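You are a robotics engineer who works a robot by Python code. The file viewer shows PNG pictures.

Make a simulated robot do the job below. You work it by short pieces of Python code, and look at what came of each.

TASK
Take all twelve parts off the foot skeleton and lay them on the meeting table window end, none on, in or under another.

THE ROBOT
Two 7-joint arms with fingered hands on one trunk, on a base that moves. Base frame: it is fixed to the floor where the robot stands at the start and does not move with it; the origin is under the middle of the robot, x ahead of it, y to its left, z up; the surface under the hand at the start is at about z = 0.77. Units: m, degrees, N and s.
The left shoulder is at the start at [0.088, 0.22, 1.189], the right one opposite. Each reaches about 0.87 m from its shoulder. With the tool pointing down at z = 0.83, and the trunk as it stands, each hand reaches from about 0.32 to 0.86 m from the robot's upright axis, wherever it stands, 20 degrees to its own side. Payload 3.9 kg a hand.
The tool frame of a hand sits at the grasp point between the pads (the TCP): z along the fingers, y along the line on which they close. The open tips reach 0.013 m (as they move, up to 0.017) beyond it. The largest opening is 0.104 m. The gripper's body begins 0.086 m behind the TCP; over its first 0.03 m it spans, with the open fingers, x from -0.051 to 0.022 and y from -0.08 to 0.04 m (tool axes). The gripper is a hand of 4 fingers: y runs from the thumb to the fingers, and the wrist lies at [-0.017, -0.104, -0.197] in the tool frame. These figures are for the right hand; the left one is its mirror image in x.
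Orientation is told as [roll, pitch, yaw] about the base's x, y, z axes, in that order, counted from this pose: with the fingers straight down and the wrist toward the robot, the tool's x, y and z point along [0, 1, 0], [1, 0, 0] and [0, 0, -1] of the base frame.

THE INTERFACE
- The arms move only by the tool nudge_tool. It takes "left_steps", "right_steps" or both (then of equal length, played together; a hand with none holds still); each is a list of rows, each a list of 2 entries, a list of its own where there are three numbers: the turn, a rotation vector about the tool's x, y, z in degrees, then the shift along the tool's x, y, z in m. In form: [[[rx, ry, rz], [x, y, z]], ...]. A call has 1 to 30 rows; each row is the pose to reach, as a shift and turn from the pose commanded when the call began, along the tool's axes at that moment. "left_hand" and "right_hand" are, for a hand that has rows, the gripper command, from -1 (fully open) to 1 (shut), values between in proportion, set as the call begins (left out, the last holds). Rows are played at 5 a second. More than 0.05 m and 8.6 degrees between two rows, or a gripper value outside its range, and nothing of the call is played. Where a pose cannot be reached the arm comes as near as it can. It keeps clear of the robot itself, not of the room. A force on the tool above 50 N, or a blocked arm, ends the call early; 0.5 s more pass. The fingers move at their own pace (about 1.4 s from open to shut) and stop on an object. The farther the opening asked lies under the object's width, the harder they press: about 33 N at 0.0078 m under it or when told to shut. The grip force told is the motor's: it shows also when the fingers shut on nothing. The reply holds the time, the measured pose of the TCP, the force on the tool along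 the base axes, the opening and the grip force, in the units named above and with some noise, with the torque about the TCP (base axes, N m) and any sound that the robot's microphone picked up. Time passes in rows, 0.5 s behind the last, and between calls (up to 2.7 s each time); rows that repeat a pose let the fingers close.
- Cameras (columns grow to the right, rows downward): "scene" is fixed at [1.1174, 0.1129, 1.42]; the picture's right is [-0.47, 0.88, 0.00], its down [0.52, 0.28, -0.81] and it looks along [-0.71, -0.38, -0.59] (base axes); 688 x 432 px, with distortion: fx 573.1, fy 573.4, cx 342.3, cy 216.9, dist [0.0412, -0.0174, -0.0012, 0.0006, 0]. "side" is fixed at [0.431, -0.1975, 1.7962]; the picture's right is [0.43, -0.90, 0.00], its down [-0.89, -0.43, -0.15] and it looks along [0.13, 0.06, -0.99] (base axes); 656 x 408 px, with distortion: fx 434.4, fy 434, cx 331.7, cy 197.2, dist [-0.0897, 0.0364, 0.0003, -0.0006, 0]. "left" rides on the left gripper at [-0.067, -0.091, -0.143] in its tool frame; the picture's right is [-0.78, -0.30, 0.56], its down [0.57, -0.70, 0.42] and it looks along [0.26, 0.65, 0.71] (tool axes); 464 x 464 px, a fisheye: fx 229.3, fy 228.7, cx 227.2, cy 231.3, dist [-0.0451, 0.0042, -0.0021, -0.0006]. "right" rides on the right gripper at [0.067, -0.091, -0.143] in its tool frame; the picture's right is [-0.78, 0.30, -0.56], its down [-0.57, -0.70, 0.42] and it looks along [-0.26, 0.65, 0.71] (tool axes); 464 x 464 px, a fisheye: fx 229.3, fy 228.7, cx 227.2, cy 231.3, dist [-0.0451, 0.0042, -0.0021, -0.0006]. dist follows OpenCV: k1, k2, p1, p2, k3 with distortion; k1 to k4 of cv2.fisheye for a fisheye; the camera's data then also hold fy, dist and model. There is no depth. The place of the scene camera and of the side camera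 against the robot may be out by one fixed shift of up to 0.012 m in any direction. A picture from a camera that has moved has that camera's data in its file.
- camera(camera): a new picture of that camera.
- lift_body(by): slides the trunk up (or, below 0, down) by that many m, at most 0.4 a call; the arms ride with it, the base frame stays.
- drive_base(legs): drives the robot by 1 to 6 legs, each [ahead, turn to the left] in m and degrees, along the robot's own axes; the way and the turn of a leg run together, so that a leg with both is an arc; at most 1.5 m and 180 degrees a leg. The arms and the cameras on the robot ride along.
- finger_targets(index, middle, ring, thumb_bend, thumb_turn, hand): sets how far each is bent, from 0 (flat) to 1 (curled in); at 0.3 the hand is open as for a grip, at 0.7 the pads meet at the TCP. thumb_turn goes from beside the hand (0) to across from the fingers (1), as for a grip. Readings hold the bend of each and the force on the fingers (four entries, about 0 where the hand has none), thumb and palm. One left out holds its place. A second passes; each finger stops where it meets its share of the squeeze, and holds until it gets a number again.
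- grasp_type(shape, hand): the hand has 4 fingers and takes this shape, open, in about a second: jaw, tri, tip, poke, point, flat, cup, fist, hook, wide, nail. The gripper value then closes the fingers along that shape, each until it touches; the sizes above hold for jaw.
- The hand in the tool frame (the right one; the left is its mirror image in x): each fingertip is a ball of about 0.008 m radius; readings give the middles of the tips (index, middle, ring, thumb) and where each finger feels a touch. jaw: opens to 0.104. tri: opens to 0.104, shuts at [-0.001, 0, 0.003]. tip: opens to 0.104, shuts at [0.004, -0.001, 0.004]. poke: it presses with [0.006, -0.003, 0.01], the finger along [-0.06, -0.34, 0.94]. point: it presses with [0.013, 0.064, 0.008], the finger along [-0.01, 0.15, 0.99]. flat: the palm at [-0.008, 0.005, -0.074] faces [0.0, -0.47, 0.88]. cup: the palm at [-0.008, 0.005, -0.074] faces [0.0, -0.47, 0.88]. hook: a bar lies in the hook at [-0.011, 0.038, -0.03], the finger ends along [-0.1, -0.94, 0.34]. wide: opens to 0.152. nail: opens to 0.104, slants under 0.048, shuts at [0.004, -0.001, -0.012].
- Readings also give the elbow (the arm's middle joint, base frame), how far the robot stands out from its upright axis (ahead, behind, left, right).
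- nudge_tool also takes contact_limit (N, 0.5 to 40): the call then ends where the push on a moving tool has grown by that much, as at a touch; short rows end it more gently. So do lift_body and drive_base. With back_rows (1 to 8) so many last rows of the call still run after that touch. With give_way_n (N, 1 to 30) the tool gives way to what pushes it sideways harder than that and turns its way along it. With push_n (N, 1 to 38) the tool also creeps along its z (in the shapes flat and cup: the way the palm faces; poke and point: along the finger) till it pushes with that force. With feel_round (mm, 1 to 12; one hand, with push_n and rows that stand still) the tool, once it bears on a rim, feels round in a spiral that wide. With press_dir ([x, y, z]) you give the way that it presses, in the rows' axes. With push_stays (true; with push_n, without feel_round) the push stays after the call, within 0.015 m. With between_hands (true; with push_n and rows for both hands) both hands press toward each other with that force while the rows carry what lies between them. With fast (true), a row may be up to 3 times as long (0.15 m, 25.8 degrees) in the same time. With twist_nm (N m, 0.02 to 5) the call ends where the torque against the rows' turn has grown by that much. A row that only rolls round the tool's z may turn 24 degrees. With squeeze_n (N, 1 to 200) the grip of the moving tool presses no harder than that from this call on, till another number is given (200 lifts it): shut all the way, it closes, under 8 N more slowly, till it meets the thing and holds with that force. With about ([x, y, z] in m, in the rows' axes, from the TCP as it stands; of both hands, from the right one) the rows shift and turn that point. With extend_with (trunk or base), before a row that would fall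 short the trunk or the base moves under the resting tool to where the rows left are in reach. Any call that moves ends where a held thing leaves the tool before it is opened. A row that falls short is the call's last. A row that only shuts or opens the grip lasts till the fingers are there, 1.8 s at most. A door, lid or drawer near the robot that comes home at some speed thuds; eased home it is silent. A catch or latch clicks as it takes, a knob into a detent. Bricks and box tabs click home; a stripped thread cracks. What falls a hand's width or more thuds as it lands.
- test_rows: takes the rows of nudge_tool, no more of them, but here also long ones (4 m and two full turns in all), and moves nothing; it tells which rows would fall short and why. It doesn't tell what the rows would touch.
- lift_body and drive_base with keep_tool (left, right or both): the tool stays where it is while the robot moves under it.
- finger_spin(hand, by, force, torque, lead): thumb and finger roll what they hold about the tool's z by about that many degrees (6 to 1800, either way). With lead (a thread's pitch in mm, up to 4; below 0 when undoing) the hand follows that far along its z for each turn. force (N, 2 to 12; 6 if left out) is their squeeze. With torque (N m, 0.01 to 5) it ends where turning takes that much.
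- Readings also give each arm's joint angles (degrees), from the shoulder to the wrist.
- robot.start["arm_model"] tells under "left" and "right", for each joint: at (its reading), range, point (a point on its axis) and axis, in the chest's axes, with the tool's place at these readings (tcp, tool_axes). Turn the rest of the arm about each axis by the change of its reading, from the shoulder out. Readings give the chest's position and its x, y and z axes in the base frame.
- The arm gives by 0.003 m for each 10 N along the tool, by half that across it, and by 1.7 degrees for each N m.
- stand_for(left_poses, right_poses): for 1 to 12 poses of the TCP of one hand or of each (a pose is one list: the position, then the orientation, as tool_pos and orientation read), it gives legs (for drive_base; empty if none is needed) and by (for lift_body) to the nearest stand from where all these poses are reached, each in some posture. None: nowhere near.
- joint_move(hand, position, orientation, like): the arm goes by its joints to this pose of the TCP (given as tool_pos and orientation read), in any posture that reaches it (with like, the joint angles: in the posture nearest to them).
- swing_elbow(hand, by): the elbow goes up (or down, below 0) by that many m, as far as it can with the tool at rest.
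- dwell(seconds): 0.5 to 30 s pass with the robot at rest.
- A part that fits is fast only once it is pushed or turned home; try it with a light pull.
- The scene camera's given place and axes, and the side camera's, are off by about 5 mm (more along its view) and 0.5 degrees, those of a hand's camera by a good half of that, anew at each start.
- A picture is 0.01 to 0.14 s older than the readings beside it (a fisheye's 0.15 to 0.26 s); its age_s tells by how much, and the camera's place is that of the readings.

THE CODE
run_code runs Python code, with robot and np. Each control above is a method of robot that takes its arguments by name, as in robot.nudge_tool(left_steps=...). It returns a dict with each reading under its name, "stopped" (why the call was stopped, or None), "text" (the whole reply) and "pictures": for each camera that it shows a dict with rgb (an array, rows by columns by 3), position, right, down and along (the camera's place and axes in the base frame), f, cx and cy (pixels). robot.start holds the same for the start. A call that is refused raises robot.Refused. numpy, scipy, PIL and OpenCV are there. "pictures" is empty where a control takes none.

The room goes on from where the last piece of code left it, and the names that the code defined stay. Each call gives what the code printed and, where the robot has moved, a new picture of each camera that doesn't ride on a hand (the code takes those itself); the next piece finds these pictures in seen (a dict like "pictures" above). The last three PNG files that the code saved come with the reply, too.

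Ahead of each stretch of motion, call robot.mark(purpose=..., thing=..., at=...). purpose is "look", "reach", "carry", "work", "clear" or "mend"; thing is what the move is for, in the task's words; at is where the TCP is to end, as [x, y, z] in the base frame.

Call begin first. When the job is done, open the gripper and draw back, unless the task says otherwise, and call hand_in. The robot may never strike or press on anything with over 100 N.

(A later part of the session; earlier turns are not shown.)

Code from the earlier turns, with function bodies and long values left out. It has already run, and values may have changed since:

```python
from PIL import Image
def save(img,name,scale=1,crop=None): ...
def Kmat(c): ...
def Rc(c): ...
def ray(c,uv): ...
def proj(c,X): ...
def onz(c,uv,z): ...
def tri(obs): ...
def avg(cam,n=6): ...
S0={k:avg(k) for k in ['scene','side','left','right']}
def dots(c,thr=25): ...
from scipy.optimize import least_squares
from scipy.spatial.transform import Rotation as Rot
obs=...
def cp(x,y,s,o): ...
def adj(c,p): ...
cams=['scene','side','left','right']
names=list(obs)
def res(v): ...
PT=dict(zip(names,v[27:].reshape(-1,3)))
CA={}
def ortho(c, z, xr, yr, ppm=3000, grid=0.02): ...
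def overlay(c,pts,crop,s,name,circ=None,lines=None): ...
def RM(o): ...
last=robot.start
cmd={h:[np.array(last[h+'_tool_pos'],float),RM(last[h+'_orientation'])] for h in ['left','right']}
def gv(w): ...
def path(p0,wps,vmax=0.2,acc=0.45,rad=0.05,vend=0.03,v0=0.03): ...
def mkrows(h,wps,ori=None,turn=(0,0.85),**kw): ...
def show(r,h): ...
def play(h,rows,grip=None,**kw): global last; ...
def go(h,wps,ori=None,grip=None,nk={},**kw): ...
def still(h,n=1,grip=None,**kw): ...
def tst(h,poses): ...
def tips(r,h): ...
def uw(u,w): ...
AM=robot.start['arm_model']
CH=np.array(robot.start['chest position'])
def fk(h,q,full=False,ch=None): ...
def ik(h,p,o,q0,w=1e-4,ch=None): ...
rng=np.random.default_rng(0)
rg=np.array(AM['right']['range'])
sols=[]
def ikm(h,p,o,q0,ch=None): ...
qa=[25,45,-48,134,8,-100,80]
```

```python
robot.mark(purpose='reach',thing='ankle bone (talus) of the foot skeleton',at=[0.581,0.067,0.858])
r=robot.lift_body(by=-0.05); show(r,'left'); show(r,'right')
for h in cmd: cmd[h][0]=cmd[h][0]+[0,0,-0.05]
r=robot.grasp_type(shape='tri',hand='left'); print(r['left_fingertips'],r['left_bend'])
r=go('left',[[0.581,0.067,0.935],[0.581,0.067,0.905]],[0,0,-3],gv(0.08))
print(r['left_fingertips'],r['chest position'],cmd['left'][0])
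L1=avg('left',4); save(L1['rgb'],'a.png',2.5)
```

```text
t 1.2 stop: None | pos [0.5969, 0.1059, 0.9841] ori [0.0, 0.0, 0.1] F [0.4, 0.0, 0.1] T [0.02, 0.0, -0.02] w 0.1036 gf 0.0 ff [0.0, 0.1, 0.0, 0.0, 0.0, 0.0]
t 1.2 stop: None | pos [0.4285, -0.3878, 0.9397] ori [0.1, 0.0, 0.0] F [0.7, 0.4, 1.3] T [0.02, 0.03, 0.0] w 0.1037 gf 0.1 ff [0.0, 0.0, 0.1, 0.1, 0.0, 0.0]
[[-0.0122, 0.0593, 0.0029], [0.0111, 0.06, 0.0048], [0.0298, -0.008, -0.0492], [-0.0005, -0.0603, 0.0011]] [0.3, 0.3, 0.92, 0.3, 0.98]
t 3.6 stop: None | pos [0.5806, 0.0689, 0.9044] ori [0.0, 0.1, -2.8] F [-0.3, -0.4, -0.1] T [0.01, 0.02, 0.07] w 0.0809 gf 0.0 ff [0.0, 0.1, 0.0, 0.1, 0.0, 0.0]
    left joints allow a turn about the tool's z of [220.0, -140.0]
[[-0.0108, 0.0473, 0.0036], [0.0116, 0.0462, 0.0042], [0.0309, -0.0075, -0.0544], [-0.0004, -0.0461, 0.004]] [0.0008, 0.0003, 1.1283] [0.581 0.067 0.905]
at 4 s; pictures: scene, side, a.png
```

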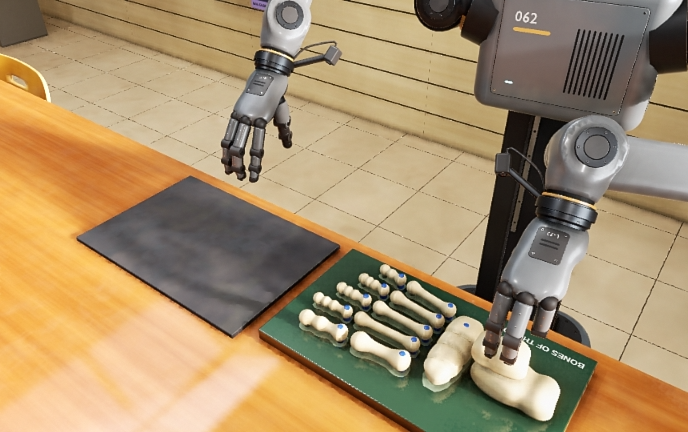

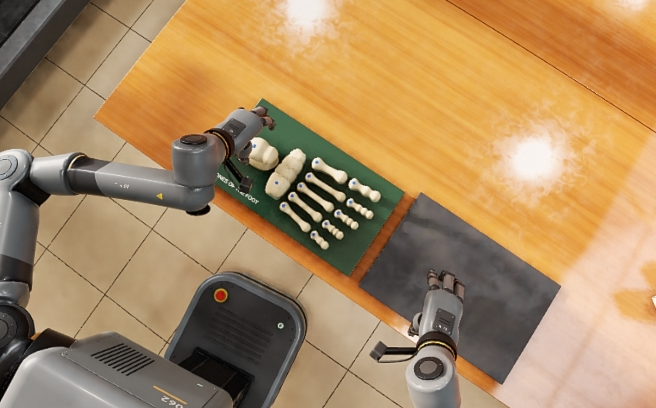

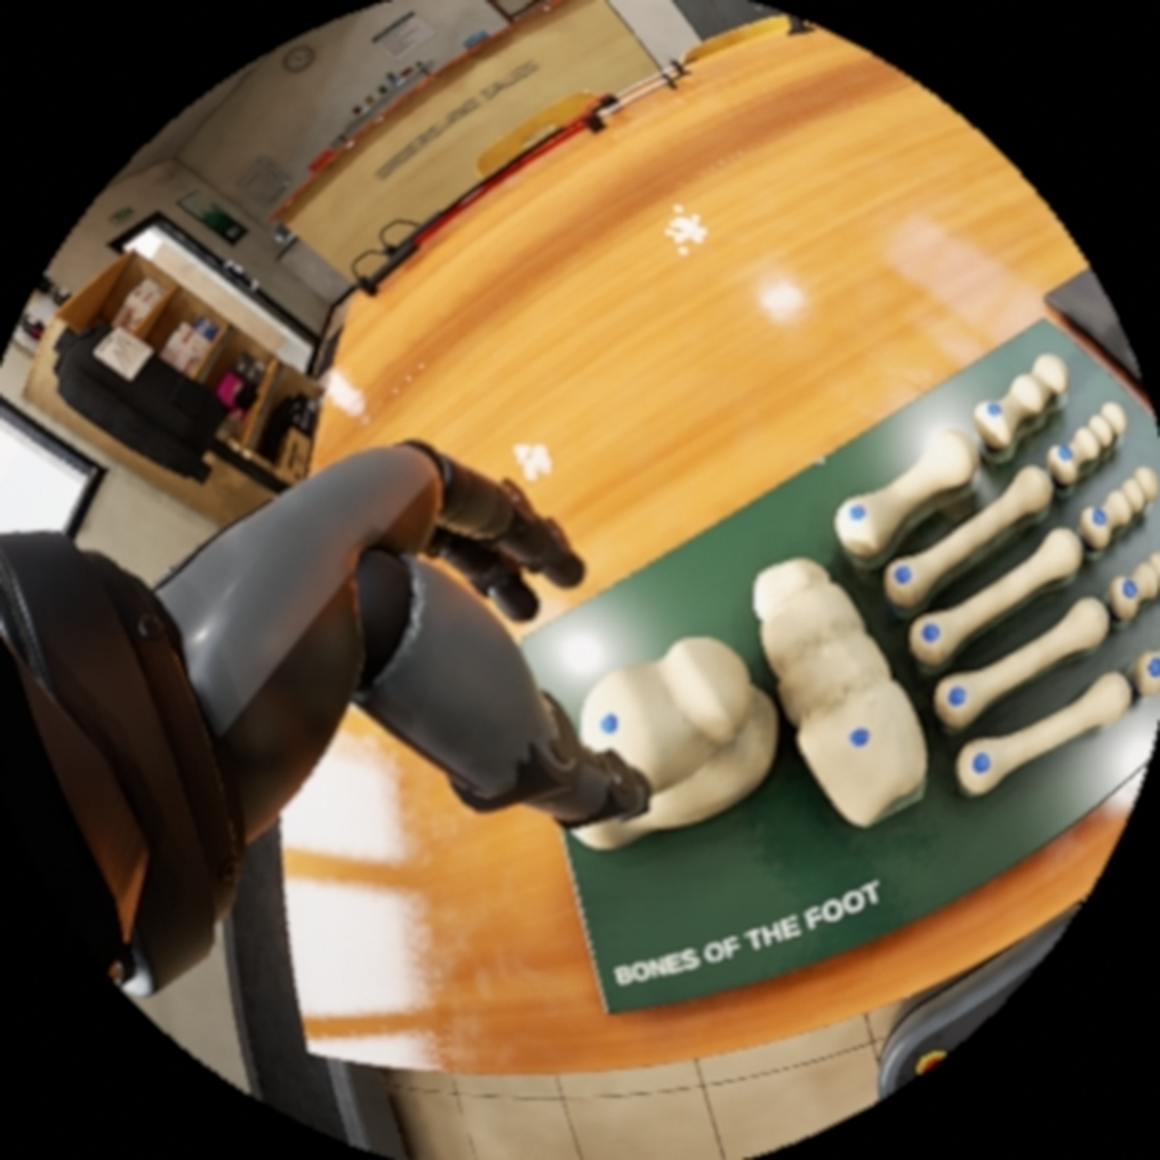

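```python
def look(cam,n=5):
    Rs=[robot.camera(camera=cam) for i in range(n)]; L=[r['pictures'][cam] for r in Rs]
    c=dict(L[-1]); c['rgb']=np.mean([l['rgb'].astype(float) for l in L],0).round().astype(np.uint8)
    for a in ['position','right','down','along']: c[a]=np.mean([l[a] for l in L],0)
    c['name']=cam; c['r']=Rs[-1]; c['spread']=np.std([l['position'] for l in L],0)
    return c
# camera corrections are kept in the camera's own axes
def adjc(c,p):
    R=Rc(c).T; return adj(c,np.r_[R@p[:3],R@p[3:6]])
CC={k:np.r_[Rc(S0[k])@CA[k][:3],Rc(S0[k])@CA[k][3:]] for k in cams}
def fix(c,k=None): return adjc(c,CC[k or c['name']])
VIEWS=[(k,S0[k],{n:obs[n][k] for n in names if k in obs[n]}) for k in cams]
def match(c,which,tol=5):
    cf=fix(c); D=np.array(dots(c))[:,:2]; o={}
    for n in which:
        uv=proj(cf,PT[n])[0]; d=np.linalg.norm(D-uv,axis=1); j=d.argmin()
        if d[j]<tol and np.hypot(*(uv-[227,231]))<245: o[n]=tuple(D[j]); print(n,(D[j]-uv).round(2),end='; ')
    print(); return o
def bundle():
    global PT,CC
    nv=len(VIEWS); X0=np.array([PT[n] for n in names])
    def res(v):
        sh=v[24:27]; X=v[27:27+3*len(names)].reshape(-1,3); E=v[27+3*len(names):].reshape(nv,6); r=[]
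        Pk={}
        for i,k in enumerate(cams):
            p=v[6*i:6*i+6].copy(); sp,sr=(0.004,np.radians(.35)) if i<2 else (0.002,np.radians(.2))
            r+=list(p[:3]/sp)+list(p[3:]/sr)
            if i<2: p[:3]+=Rc(S0[k])@sh
            Pk[k]=p
        for (k,c,o),e in zip(VIEWS,E):
            hand=k in('left','right')
            r+=list(e[:3]/(0.0005 if hand else 1e-5))+list(e[3:]/(0.001 if hand else 1e-5))
            uv=proj(adjc(c,Pk[k]+e),X)
            for j,n in enumerate(names):
                if n in o: r+=list((uv[j]-o[n])/(0.25 if n[0]!='B' else 0.6))
        r+=list(sh/0.005); res.Pk=Pk
        return np.array(r)
    s=least_squares(res,np.r_[np.zeros(27),X0.ravel(),np.zeros(6*nv)],x_scale=0.01); res(s.x)
    new=dict(zip(names,s.x[27:27+3*len(names)].reshape(-1,3))); CC=res.Pk; PT=new
    cov=np.linalg.inv(s.jac.T@s.jac)
    print('cost',s.cost,len(s.fun),'sd',np.sqrt(np.diag(cov))[27:30]); 
    for n in ['T5','T1','M5','M1','TAL','Bfr','Bnr','Bnl','Bfl']: print(n,PT[n],'shift',PT[n]-PT0[n])
PT0={n:PT[n].copy() for n in names}
L1=look('left'); print(L1['spread'],L1['r'].get('left_tool_pos'),L1['position'])
o=match(L1,names[:12]); VIEWS.append(('left',L1,o)); bundle()
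tp=tips(last,'left')
overlay(fix(L1),[],(170,190,320,350),7,'a.png',[(p,0.008) for p in tp])
overlay(fix(look('scene')),[],(440,270,580,420),7,'b.png',[(p,0.008) for p in tp])
```

```text
[0. 0. 0.] None [0.4872 0.0057 1.0478]
T5 [-0.73 -0.19]; T4 [-0.64 -0.21]; T3 [-0.5  -0.18]; T2 [-0.39 -0.39]; T1 [-0.11  0.1 ]; M5 [-0.42 -0.44]; M4 [-0.38  0.04]; M3 [-0.25 -0.01]; M2 [0.   0.18]; M1 [-0.17  0.19]; MID [-0.19 -0.3 ]; TAL [ 0.81 -0.04]; 
cost 12.828037070455661 201 sd [0.0016 0.0016 0.0021]
T5 [ 0.4648 -0.1227  0.8114] shift [ 0.0004 -0.     -0.0018]
T1 [ 0.6117 -0.1535  0.8173] shift [ 0.0007 -0.0003 -0.0015]
M5 [ 0.4942 -0.031   0.8137] shift [ 0.0005  0.0002 -0.0018]
M1 [ 0.6182 -0.0557  0.8198] shift [ 0.0009  0.0001 -0.0017]
TAL [0.582  0.0783 0.8689] shift [ 0.0007  0.0005 -0.0019]
Bfr [ 0.6492 -0.2711  0.7867] shift [ 0.0009 -0.0006 -0.0014]
Bnr [ 0.4131 -0.2361  0.7852] shift [ 0.0002 -0.0004 -0.0017]
Bnl [0.4774 0.1777 0.788 ] shift [ 0.0003  0.0011 -0.0024]
Bfl [0.7124 0.1421 0.7879] shift [ 0.0015  0.0011 -0.0023]
at 4 s; pictures: a.png, b.png
```

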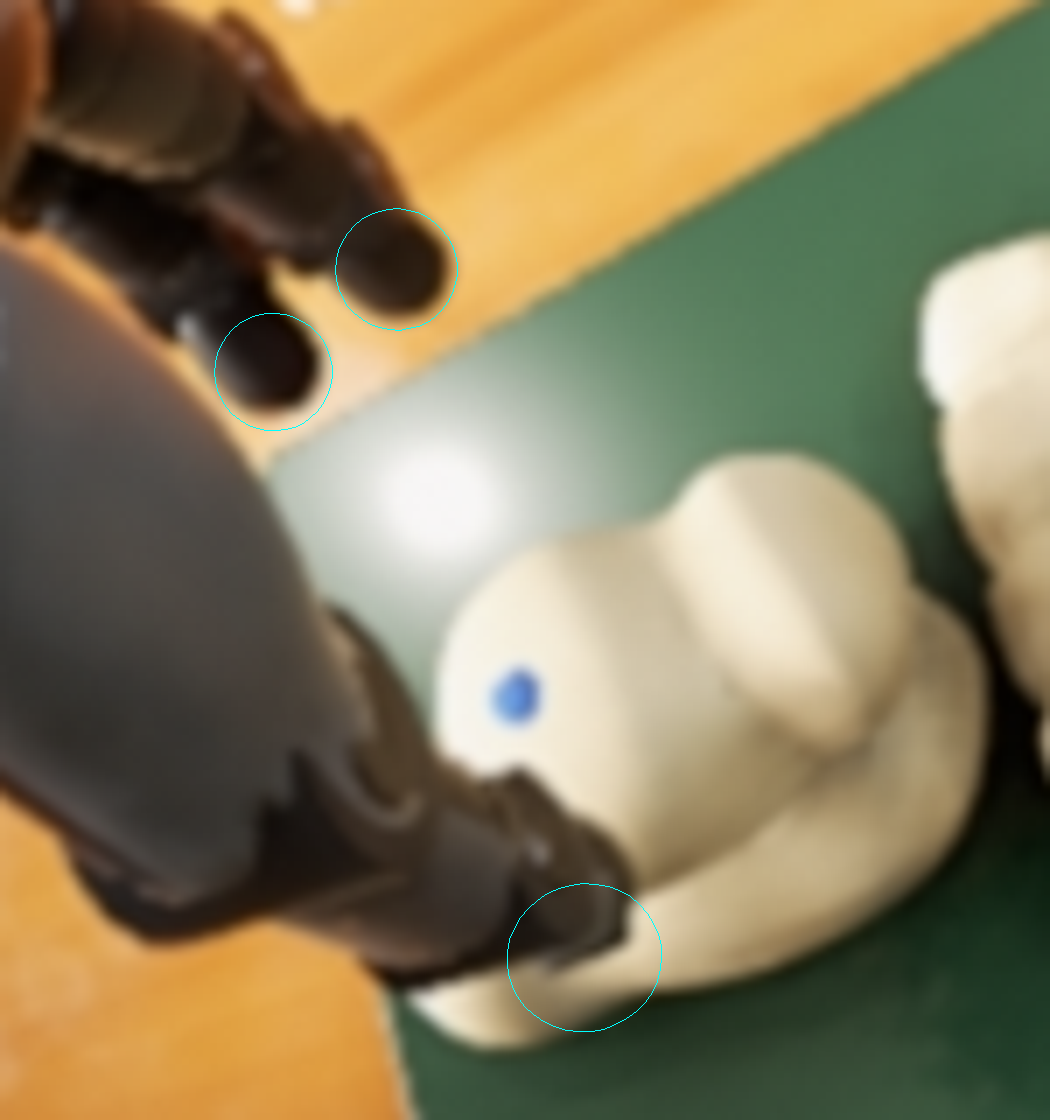

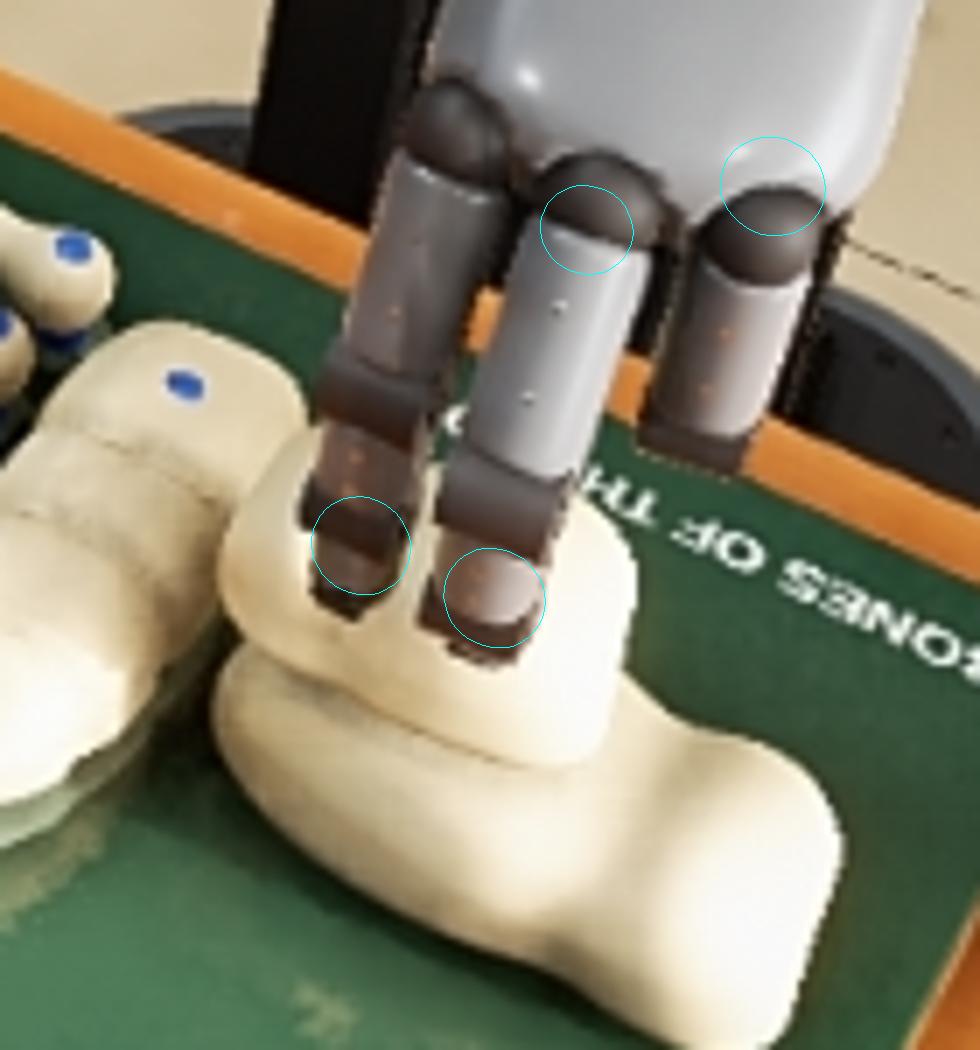

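```python
a=overlay(fix(S0['left'],'left'),[],(180,180,300,380),5,None,[(p,0.008) for p in tips(robot.start,'left')])
b=overlay(fix(S0['right'],'right'),[],(160,180,280,380),5,None,[(p,0.008) for p in tips(robot.start,'right')])
def cat(ims,name):
    W=Image.new('RGB',(sum(i.width for i in ims),max(i.height for i in ims))); x=0
    for i in ims: W.paste(i,(x,0)); x+=i.width
    W.save(name)
cat([a,b],'a.png')
a=overlay(fix(S0['scene'],'scene'),[],(200,50,310,170),7,None,[(p,0.008) for p in tips(robot.start,'right')])
b=overlay(fix(S0['scene'],'scene'),[],(520,210,630,330),7,None,[(p,0.008) for p in tips(robot.start,'left')])
cat([a,b],'b.png')
print(L1['r'].keys(),L1['age_s'],L1['r']['text'])
```

```text
dict_keys(['stopped', 'text', 'taken', 'pictures']) 0.198 taken
at 4 s; pictures: a.png, b.png
```

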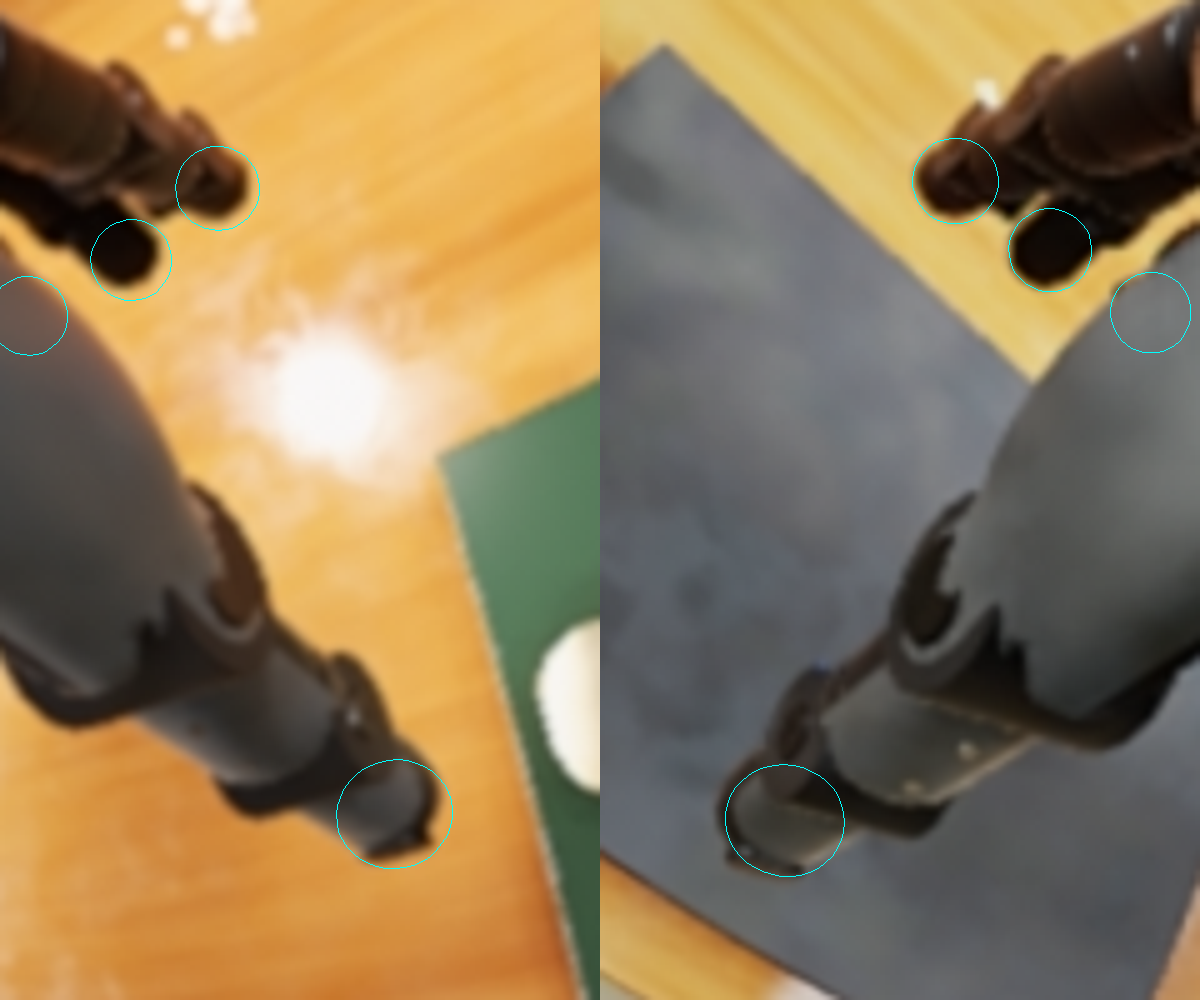

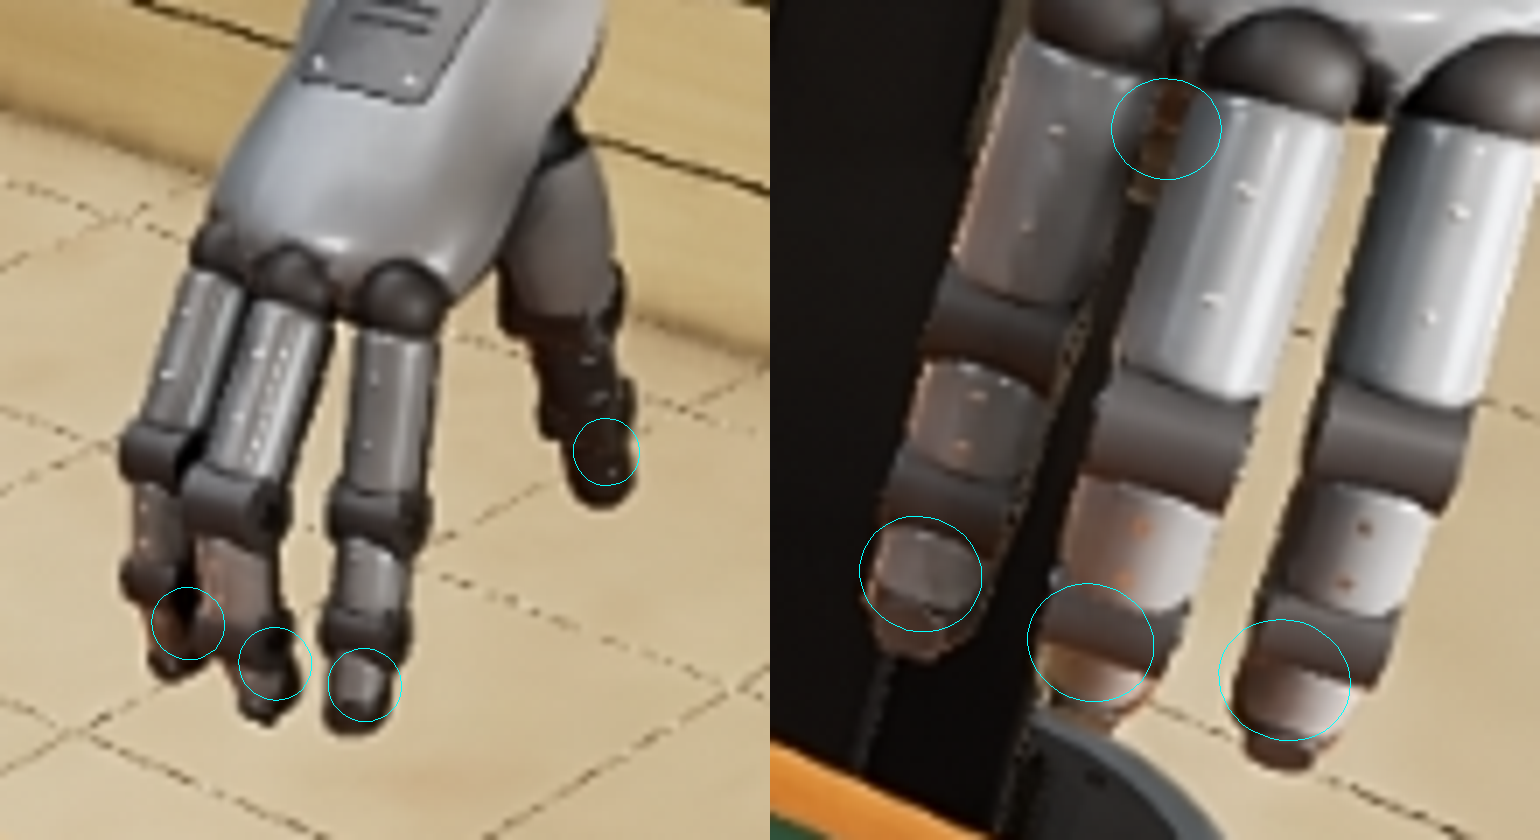

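```python
r=go('left',[[0.5815,0.066,0.855]],vmax=0.08)
print(r['left_fingertips'])
r=still('left',1,1.0,squeeze_n=18)
print(r['left_fingertips']); print(tips(r,'left')); print(r['text'])
L2=look('left'); 
overlay(fix(L2),[],(150,150,400,400),4.5,'a.png',[(p,0.008) for p in tips(r,'left')])
overlay(fix(look('scene')),[],(440,290,580,420),7,'b.png',[(p,0.008) for p in tips(r,'left')])
```

```text
t 4.9 stop: None | pos [0.5805, 0.0655, 0.8531] ori [0.0, 0.1, -2.8] F [0.4, 0.0, 0.1] T [0.02, -0.04, 0.0] w 0.0814 gf 0.1 ff [0.1, 0.0, 0.0, 0.1, 0.0, 0.1]
    left joints allow a turn about the tool's z of [220.0, -100.0]
[[-0.0106, 0.0479, 0.0043], [0.0112, 0.048, 0.0036], [0.0309, -0.0075, -0.0544], [-0.0006, -0.048, 0.0031]]
t 7.1 stop: None | pos [0.5807, 0.0658, 0.8533] ori [0.0, 0.1, -2.8] F [1.2, -0.6, -0.6] T [0.04, 0.0, -0.03] w 0.0417 gf 18.4 ff [6.7, 7.5, 0.1, 0.0, 12.6, 0.0]
    left_mean force [0.43, 0.04, 0.04]
    left_touch [[-0.0081, 0.0202, 0.0042], [0.01, 0.0209, 0.004], None, [0.0011, -0.0296, 0.0038]]
    right_mean force [0.04, 0.16, -0.31]
    left joints allow a turn about the tool's z of [220.0, -100.0]
[[-0.0092, 0.025, 0.0041], [0.0111, 0.0258, 0.0037], [0.0298, -0.0067, -0.0573], [-0.0002, -0.0349, 0.0032]]
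[[0.6052 0.0554 0.8492]
 [0.607  0.0756 0.8496]
 [0.5756 0.0959 0.9106]
 [0.5458 0.0673 0.8502]]
clock: 7.1
left_tool_pos: [0.5807, 0.0658, 0.8533]
left_orientation: [0.0, 0.1, -2.8]
left_ft_force: [1.2, -0.6, -0.6]
left_mean force: [0.43, 0.04, 0.04]
left_wrist_torque: [0.04, 0.0, -0.03]
left_width: 0.0417
left_gripper_force: 18.4
left_shape: tri
left_bend: [0.57, 0.56, 0.97, 0.51, 1.0]
left_finger forces: [6.7, 7.5, 0.1, 0.0, 12.6, 0.0]
left_fingertips: [[-0.0092, 0.025, 0.0041], [0.0111, 0.0258, 0.0037], [0.0298, -0.0067, -0.0573], [-0.0002, -0.0349, 0.0032]]
left_touch: [[-0.0081, 0.0202, 0.0042], [0.01, 0.0209, 0.004], -, [0.0011, -0.0296, 0.0038]]
left_joint angles: [51.4, 48.6, -63.5, 114.4, 31.7, -77.3, 73.3]
left_elbow: [0.2957, 0.3874, 1.0295]
right_tool_pos: [0.4288, -0.3879, 0.9395]
right_orientation: [0.1, 0.0, 0.0]
right_ft_force: [-0.6, 0.0, 0.4]
right_mean force: [0.04, 0.16, -0.31]
right_wrist_torque: [-0.03, -0.02, -0.04]
right_width: 0.1037
right_gripper_force: 0.0
right_shape: jaw
right_bend: [0.3, 0.3, 0.3, 0.3, 0.98]
right_finger forces: [0.1, 0.0, 0.1, 0.1, 0.0, 0.0]
right_fingertips: [[0.0126, 0.059, 0.0036], [-0.0109, 0.06, 0.0039], [-0.0346, 0.0593, -0.0007], [0.0002, -0.0597, 0.0011]]
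right_joint angles: [12.0, 146.7, -50.4, 133.9, -2.6, 3.6, 127.9]
right_elbow: [0.0604, -0.3991, 1.3596]
left joints allow a turn about the tool's z of: [220.0, -100.0]
trunk travel left (down, up): [-0.582, 0.358]
robot x, y, heading: [-0.0013, -0.0012, 0.1]
stands out: [0.646, 0.235, 0.454, 0.495]
chest position: [0.0003, -0.0003, 1.1304]
chest axes: [[1.0, -0.0001, -0.0003], [0.0001, 1.0, 0.0001], [0.0003, -0.0001, 1.0]]
at 7 s; pictures: scene, side, a.png, b.png
```

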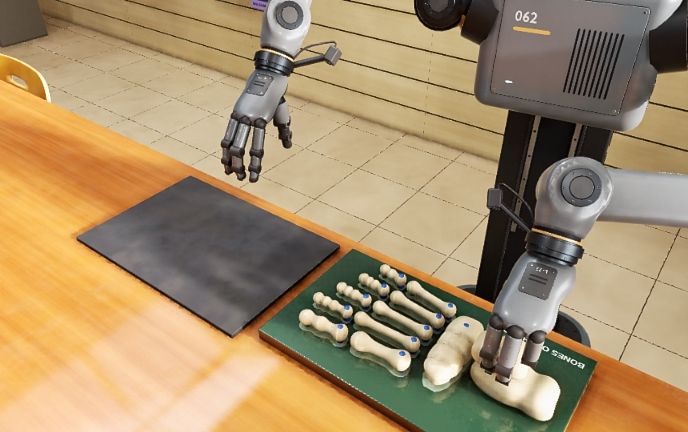

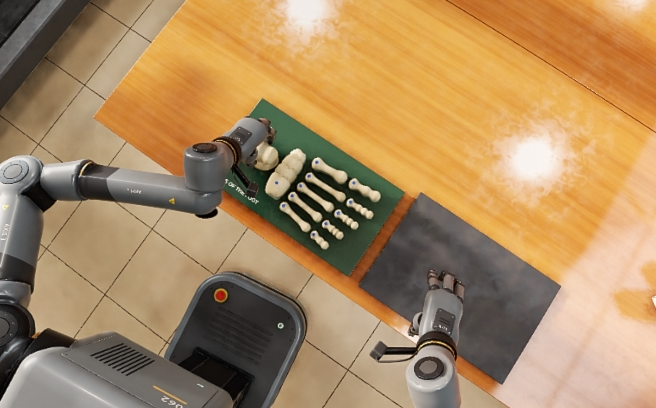

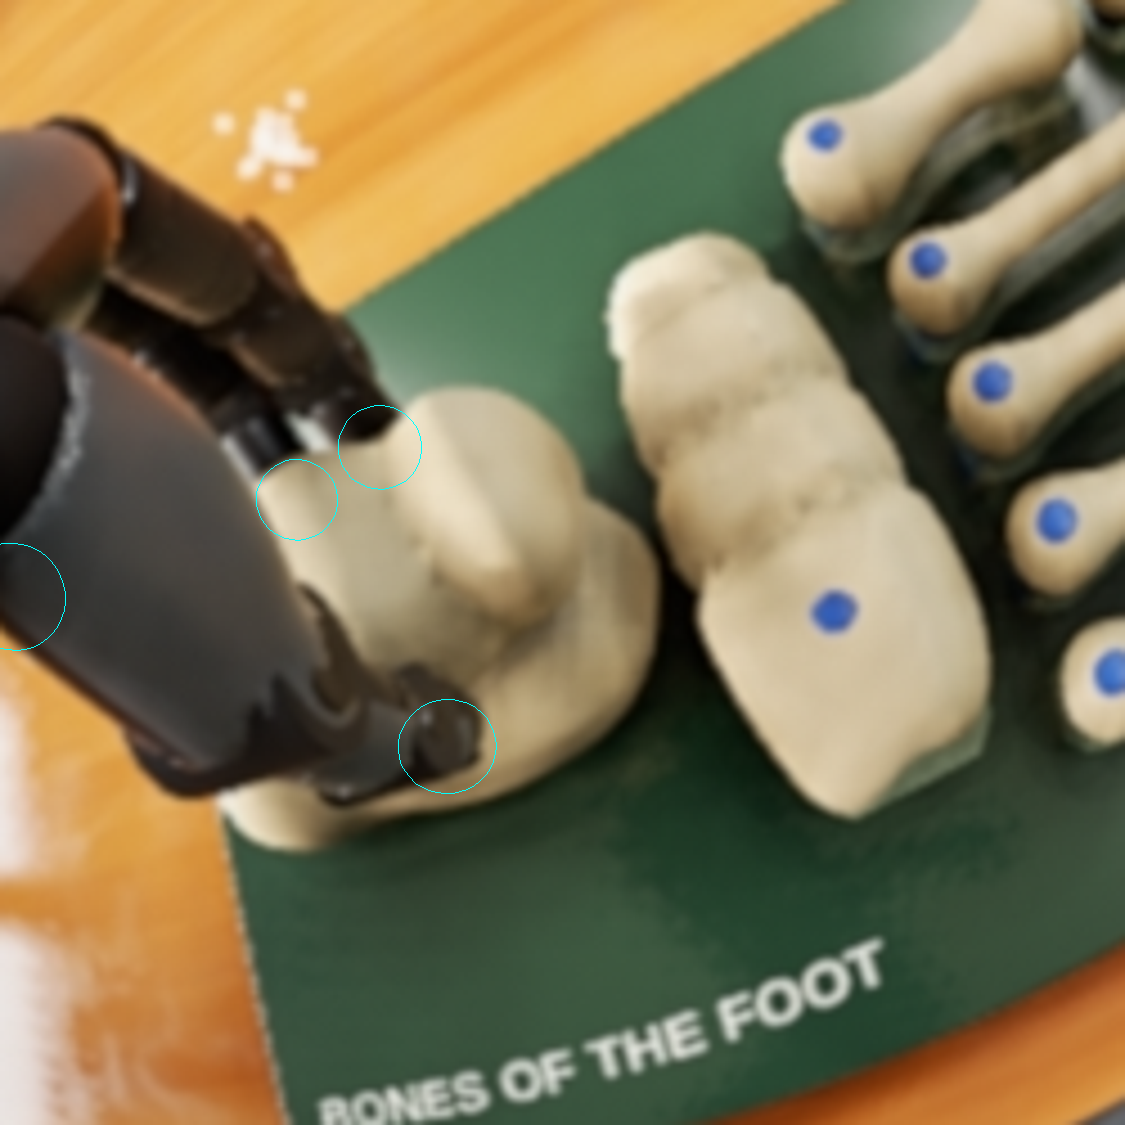

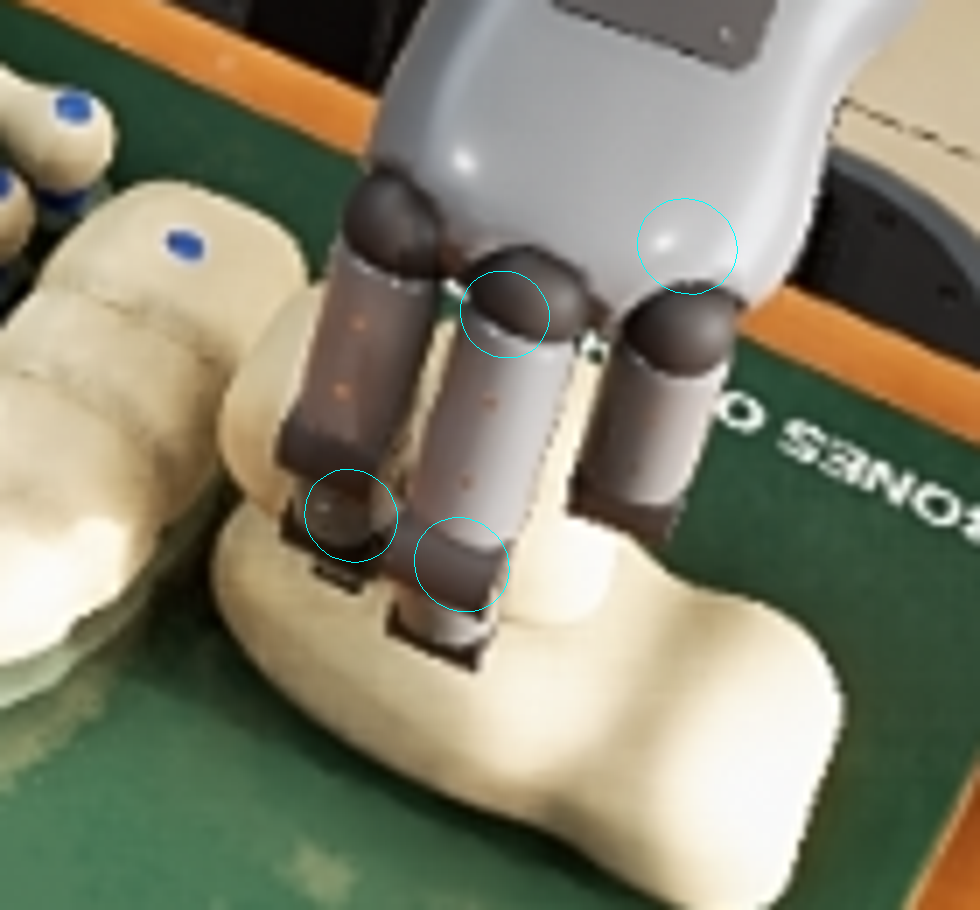

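```python
o=match(L2,names[:11]); VIEWS.append(('left',L2,o))
robot.mark(purpose='work',thing='ankle bone (talus): pull it off its pegs',at=[0.5815,0.066,0.877])
r=play('left',[[[0,0,0],[0,0,-z]] for z in [0.002,0.005,0.008,0.012,0.017,0.022]],contact_limit=14)
print(r['left_fingertips'],r.get('left_touch'))
overlay(fix(look('left')),[],(150,150,400,400),4,'a.png')
overlay(fix(look('scene')),[],(440,270,580,420),7,'b.png')
```

```text
T4 [-1.98 -2.23]; T3 [-0.58 -1.68]; T2 [-0.32 -1.45]; T1 [-0.41 -1.78]; M5 [-0.27 -1.72]; M4 [-0.24 -1.71]; M3 [-0.42 -1.61]; M2 [-0.19 -1.54]; M1 [-0.25 -1.53]; MID [-0.2 -1.9]; 
t 8.7 stop: None | pos [0.5812, 0.0666, 0.877] ori [0.0, 0.1, -2.8] F [0.4, 0.4, -0.5] T [-0.01, 0.03, -0.02] w 0.0399 gf 17.8 ff [8.2, 9.9, 0.0, 0.0, 17.7, 0.0]
    left_touch [[-0.0073, 0.019, 0.0038], [0.0103, 0.0208, 0.0037], None, [0.0011, -0.0289, 0.0037]]
    left joints allow a turn about the tool's z of [220.0, -100.0]
[[-0.0085, 0.0234, 0.0041], [0.0111, 0.0258, 0.0037], [0.0301, -0.0059, -0.0639], [-0.0002, -0.0349, 0.0032]] [[-0.0073, 0.019, 0.0038], [0.0103, 0.0208, 0.0037], None, [0.0011, -0.0289, 0.0037]]
at 9 s; pictures: scene, side, a.png, b.png
```

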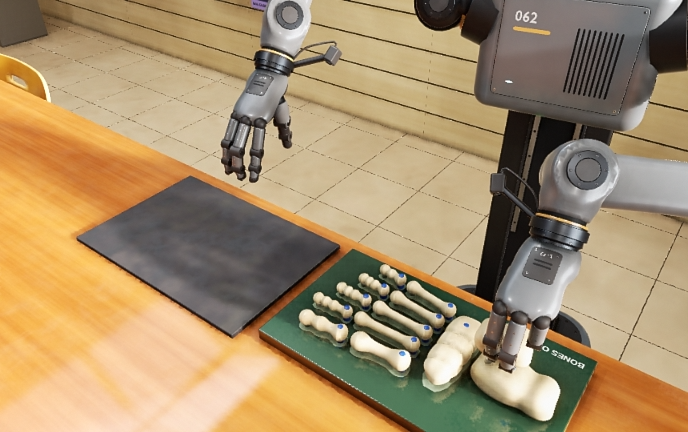

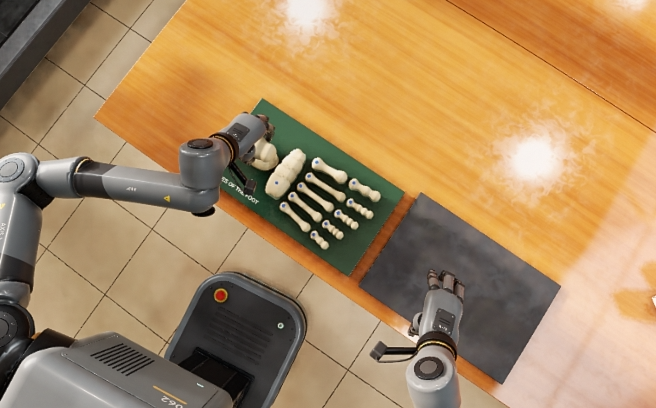

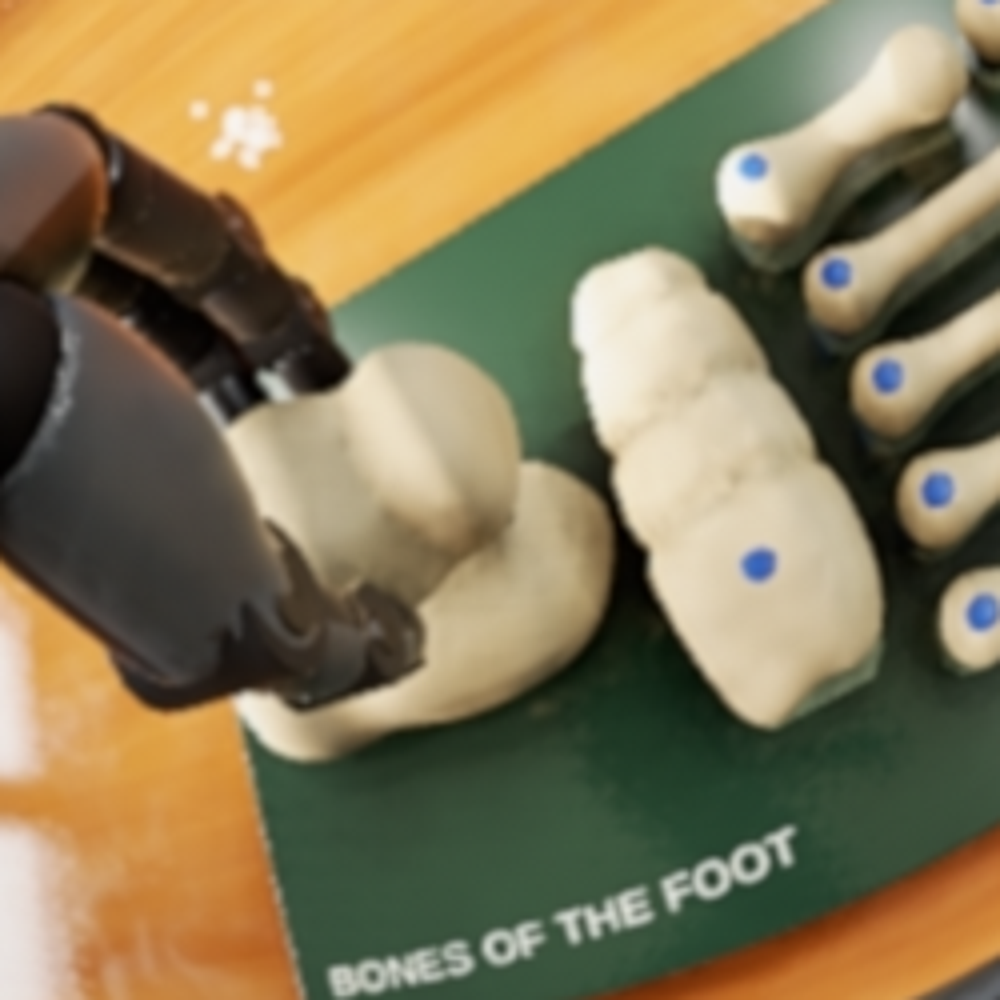

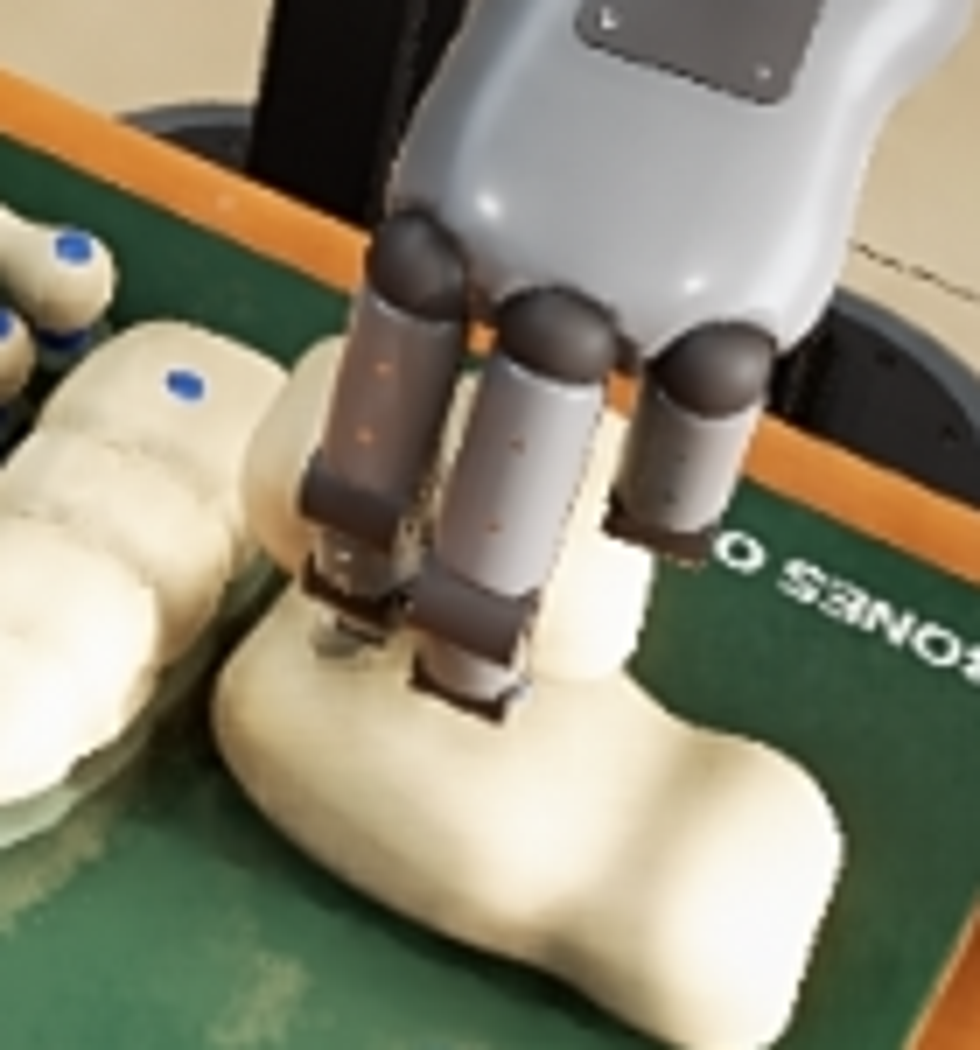

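```python
L3=look('left'); print(L3['position'],L3['along'],L3['age_s'])
o3=match(L3,names[:11])
for c in [S0['left'],L1,L2,L3]:
    print(c['position'],c['along'],c['right'])
r=last; R=RM(r['left_orientation']); print(np.array(r['left_tool_pos'])+R@[-0.067,-0.091,-0.143],R@[0.26,0.65,0.71])
VIEWS[-1][2].pop('T4',None); o3.pop('T4',None)
VIEWS.append(('left',L3,o3)); bundle()
for k,c,o in VIEWS[4:]: match(c,list(o))
print(CC)
```

```text
[0.4876 0.0033 1.0197] [ 0.6589  0.2323 -0.7154] 0.204
T4 [ 2.11 -0.93]; T3 [ 1.96 -1.43]; T2 [ 1.92 -1.61]; T1 [ 1.88 -1.66]; M5 [ 2.43 -0.13]; M4 [ 2.29 -0.4 ]; M3 [ 2.03 -0.63]; M2 [ 2.   -1.02]; M1 [ 1.57 -1.4 ]; MID [ 1.96 -0.28]; 
[0.5069 0.0389 1.1776] [ 0.6469  0.2663 -0.7147] [-0.2963 -0.7757 -0.5572]
[0.4872 0.0057 1.0478] [ 0.6601  0.2346 -0.7135] [-0.3332 -0.7599 -0.5581]
[0.4893 0.003  0.9972] [ 0.6602  0.2341 -0.7137] [-0.3338 -0.7597 -0.5581]
[0.4876 0.0033 1.0197] [ 0.6589  0.2323 -0.7154] [-0.3352 -0.7608 -0.5557]
[0.4873 0.0041 1.0202] [ 0.6607  0.228  -0.7111]
cost 29.95962744615072 249 sd [0.0016 0.0016 0.0019]
T5 [ 0.4645 -0.1233  0.8131] shift [ 0.0001 -0.0006 -0.    ]
T1 [ 0.6107 -0.1541  0.8193] shift [-0.0003 -0.0009  0.0005]
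M5 [ 0.4937 -0.0319  0.8152] shift [ 0.0001 -0.0007 -0.0003]
M1 [ 0.6172 -0.0566  0.8214] shift [-0.0001 -0.0008 -0.0001]
TAL [0.5812 0.077  0.8699] shift [-0.0001 -0.0008 -0.0009]
Bfr [ 0.648  -0.2712  0.7889] shift [-0.0003 -0.0007  0.0009]
Bnr [ 0.413  -0.2363  0.7873] shift [ 0.0001 -0.0006  0.0005]
Bnl [0.477  0.176  0.7891] shift [-0.     -0.0006 -0.0014]
Bfl [0.711  0.1404 0.7895] shift [ 0.0001 -0.0006 -0.0007]
T5 [-0.78  0.34]; T4 [-0.71  0.38]; T3 [-0.54  0.5 ]; T2 [-0.55  0.38]; T1 [-0.38  0.72]; M5 [-0.58  0.11]; M4 [-0.58  0.37]; M3 [-0.46  0.35]; M2 [-0.41  0.51]; M1 [-0.44  0.61]; MID [-0.48  0.24]; TAL [0.05 0.25]; 
T3 [-1.05 -0.62]; T2 [-0.8  -0.42]; T1 [-0.82 -0.63]; M5 [-1.   -1.14]; M4 [-0.92 -1.  ]; M3 [-0.94 -0.83]; M2 [-0.74 -0.65]; M1 [-0.62 -0.51]; MID [-0.74 -1.2 ]; 
T3 [ 1.53 -0.54]; T2 [ 1.46 -0.72]; T1 [ 1.48 -0.66]; M5 [1.83 0.36]; M4 [1.72 0.18]; M3 [1.57 0.  ]; M2 [ 1.5  -0.29]; M1 [ 1.21 -0.55]; MID [1.49 0.3 ]; 
{'scene': array([ 0.0071, -0.0048,  0.0044,  0.0007,  0.0006,  0.0051]), 'side': array([-0.0058,  0.0022, -0.0028,  0.0007, -0.0049, -0.001 ]), 'left': array([-0.001 ,  0.0013, -0.0017, -0.0007, -0.0006, -0.001 ]), 'right': array([ 0.0011, -0.0002,  0.0029, -0.0035,  0.0044,  0.0003])}
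at 9 s; pictures: none, as the robot has not moved
```

```python
p=uw(0.68,0.36); print(p)
robot.mark(purpose='carry',thing='ankle bone (talus) to the meeting table',at=[p[0],p[1],0.79])
r=go('left',[[0.5815,0.066,0.905],[p[0],p[1],0.885],[p[0],p[1],0.806]],[0,0,-8])
r=play('left',[[[0,0,0],[0,0,z]] for z in np.arange(0.004,0.029,0.003)],contact_limit=2.5)
print(r['left_fingertips'],r.get('left_touch'))
overlay(fix(look('left')),[],(130,130,400,400),4,'a.png')
```

```text
[0.726  0.2546]
t 11.4 stop: None | pos [0.7268, 0.2555, 0.8058] ori [0.1, 0.0, -8.0] F [0.5, -1.1, -1.8] T [0.03, -0.03, 0.0] w 0.04 gf 18.0 ff [8.2, 9.9, 0.0, 0.1, 17.6, 0.1]
    left_touch [[-0.0086, 0.0181, 0.0047], [0.0095, 0.0204, 0.0035], None, [0.0009, -0.0294, 0.0033]]
    left joints allow a turn about the tool's z of [60.0, -90.0]
t 13.4 stop: stopped in row 7 (left hand): the force on the tool changed by as much as was asked; the commanded pose now lies on the row's line, as far along as the tool got | pos [0.7248, 0.2542, 0.7892] ori [0.1, 0.0, -8.0] F [-0.4, 0.0, -0.6] T [0.01, 0.0, 0.03] w 0.0397 gf 18.1 ff [8.2, 10.1, 0.1, 0.0, 17.9, 0.1]
    left_touch [[-0.0087, 0.0192, 0.0043], [0.0097, 0.0215, 0.004], None, [0.0012, -0.0289, 0.0035]]
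    left joints allow a turn about the tool's z of [50.0, -90.0]
    stopped in row 7 (left hand) the force on the tool changed by as much as was asked; the commanded pose now lies on the row's line, as far along as the tool got
[[-0.0085, 0.0234, 0.0041], [0.0111, 0.0258, 0.0037], [0.0301, -0.0059, -0.0639], [-0.0002, -0.0349, 0.0032]] [[-0.0087, 0.0192, 0.0043], [0.0097, 0.0215, 0.004], None, [0.0012, -0.0289, 0.0035]]
at 13 s; pictures: scene, side, a.png
```

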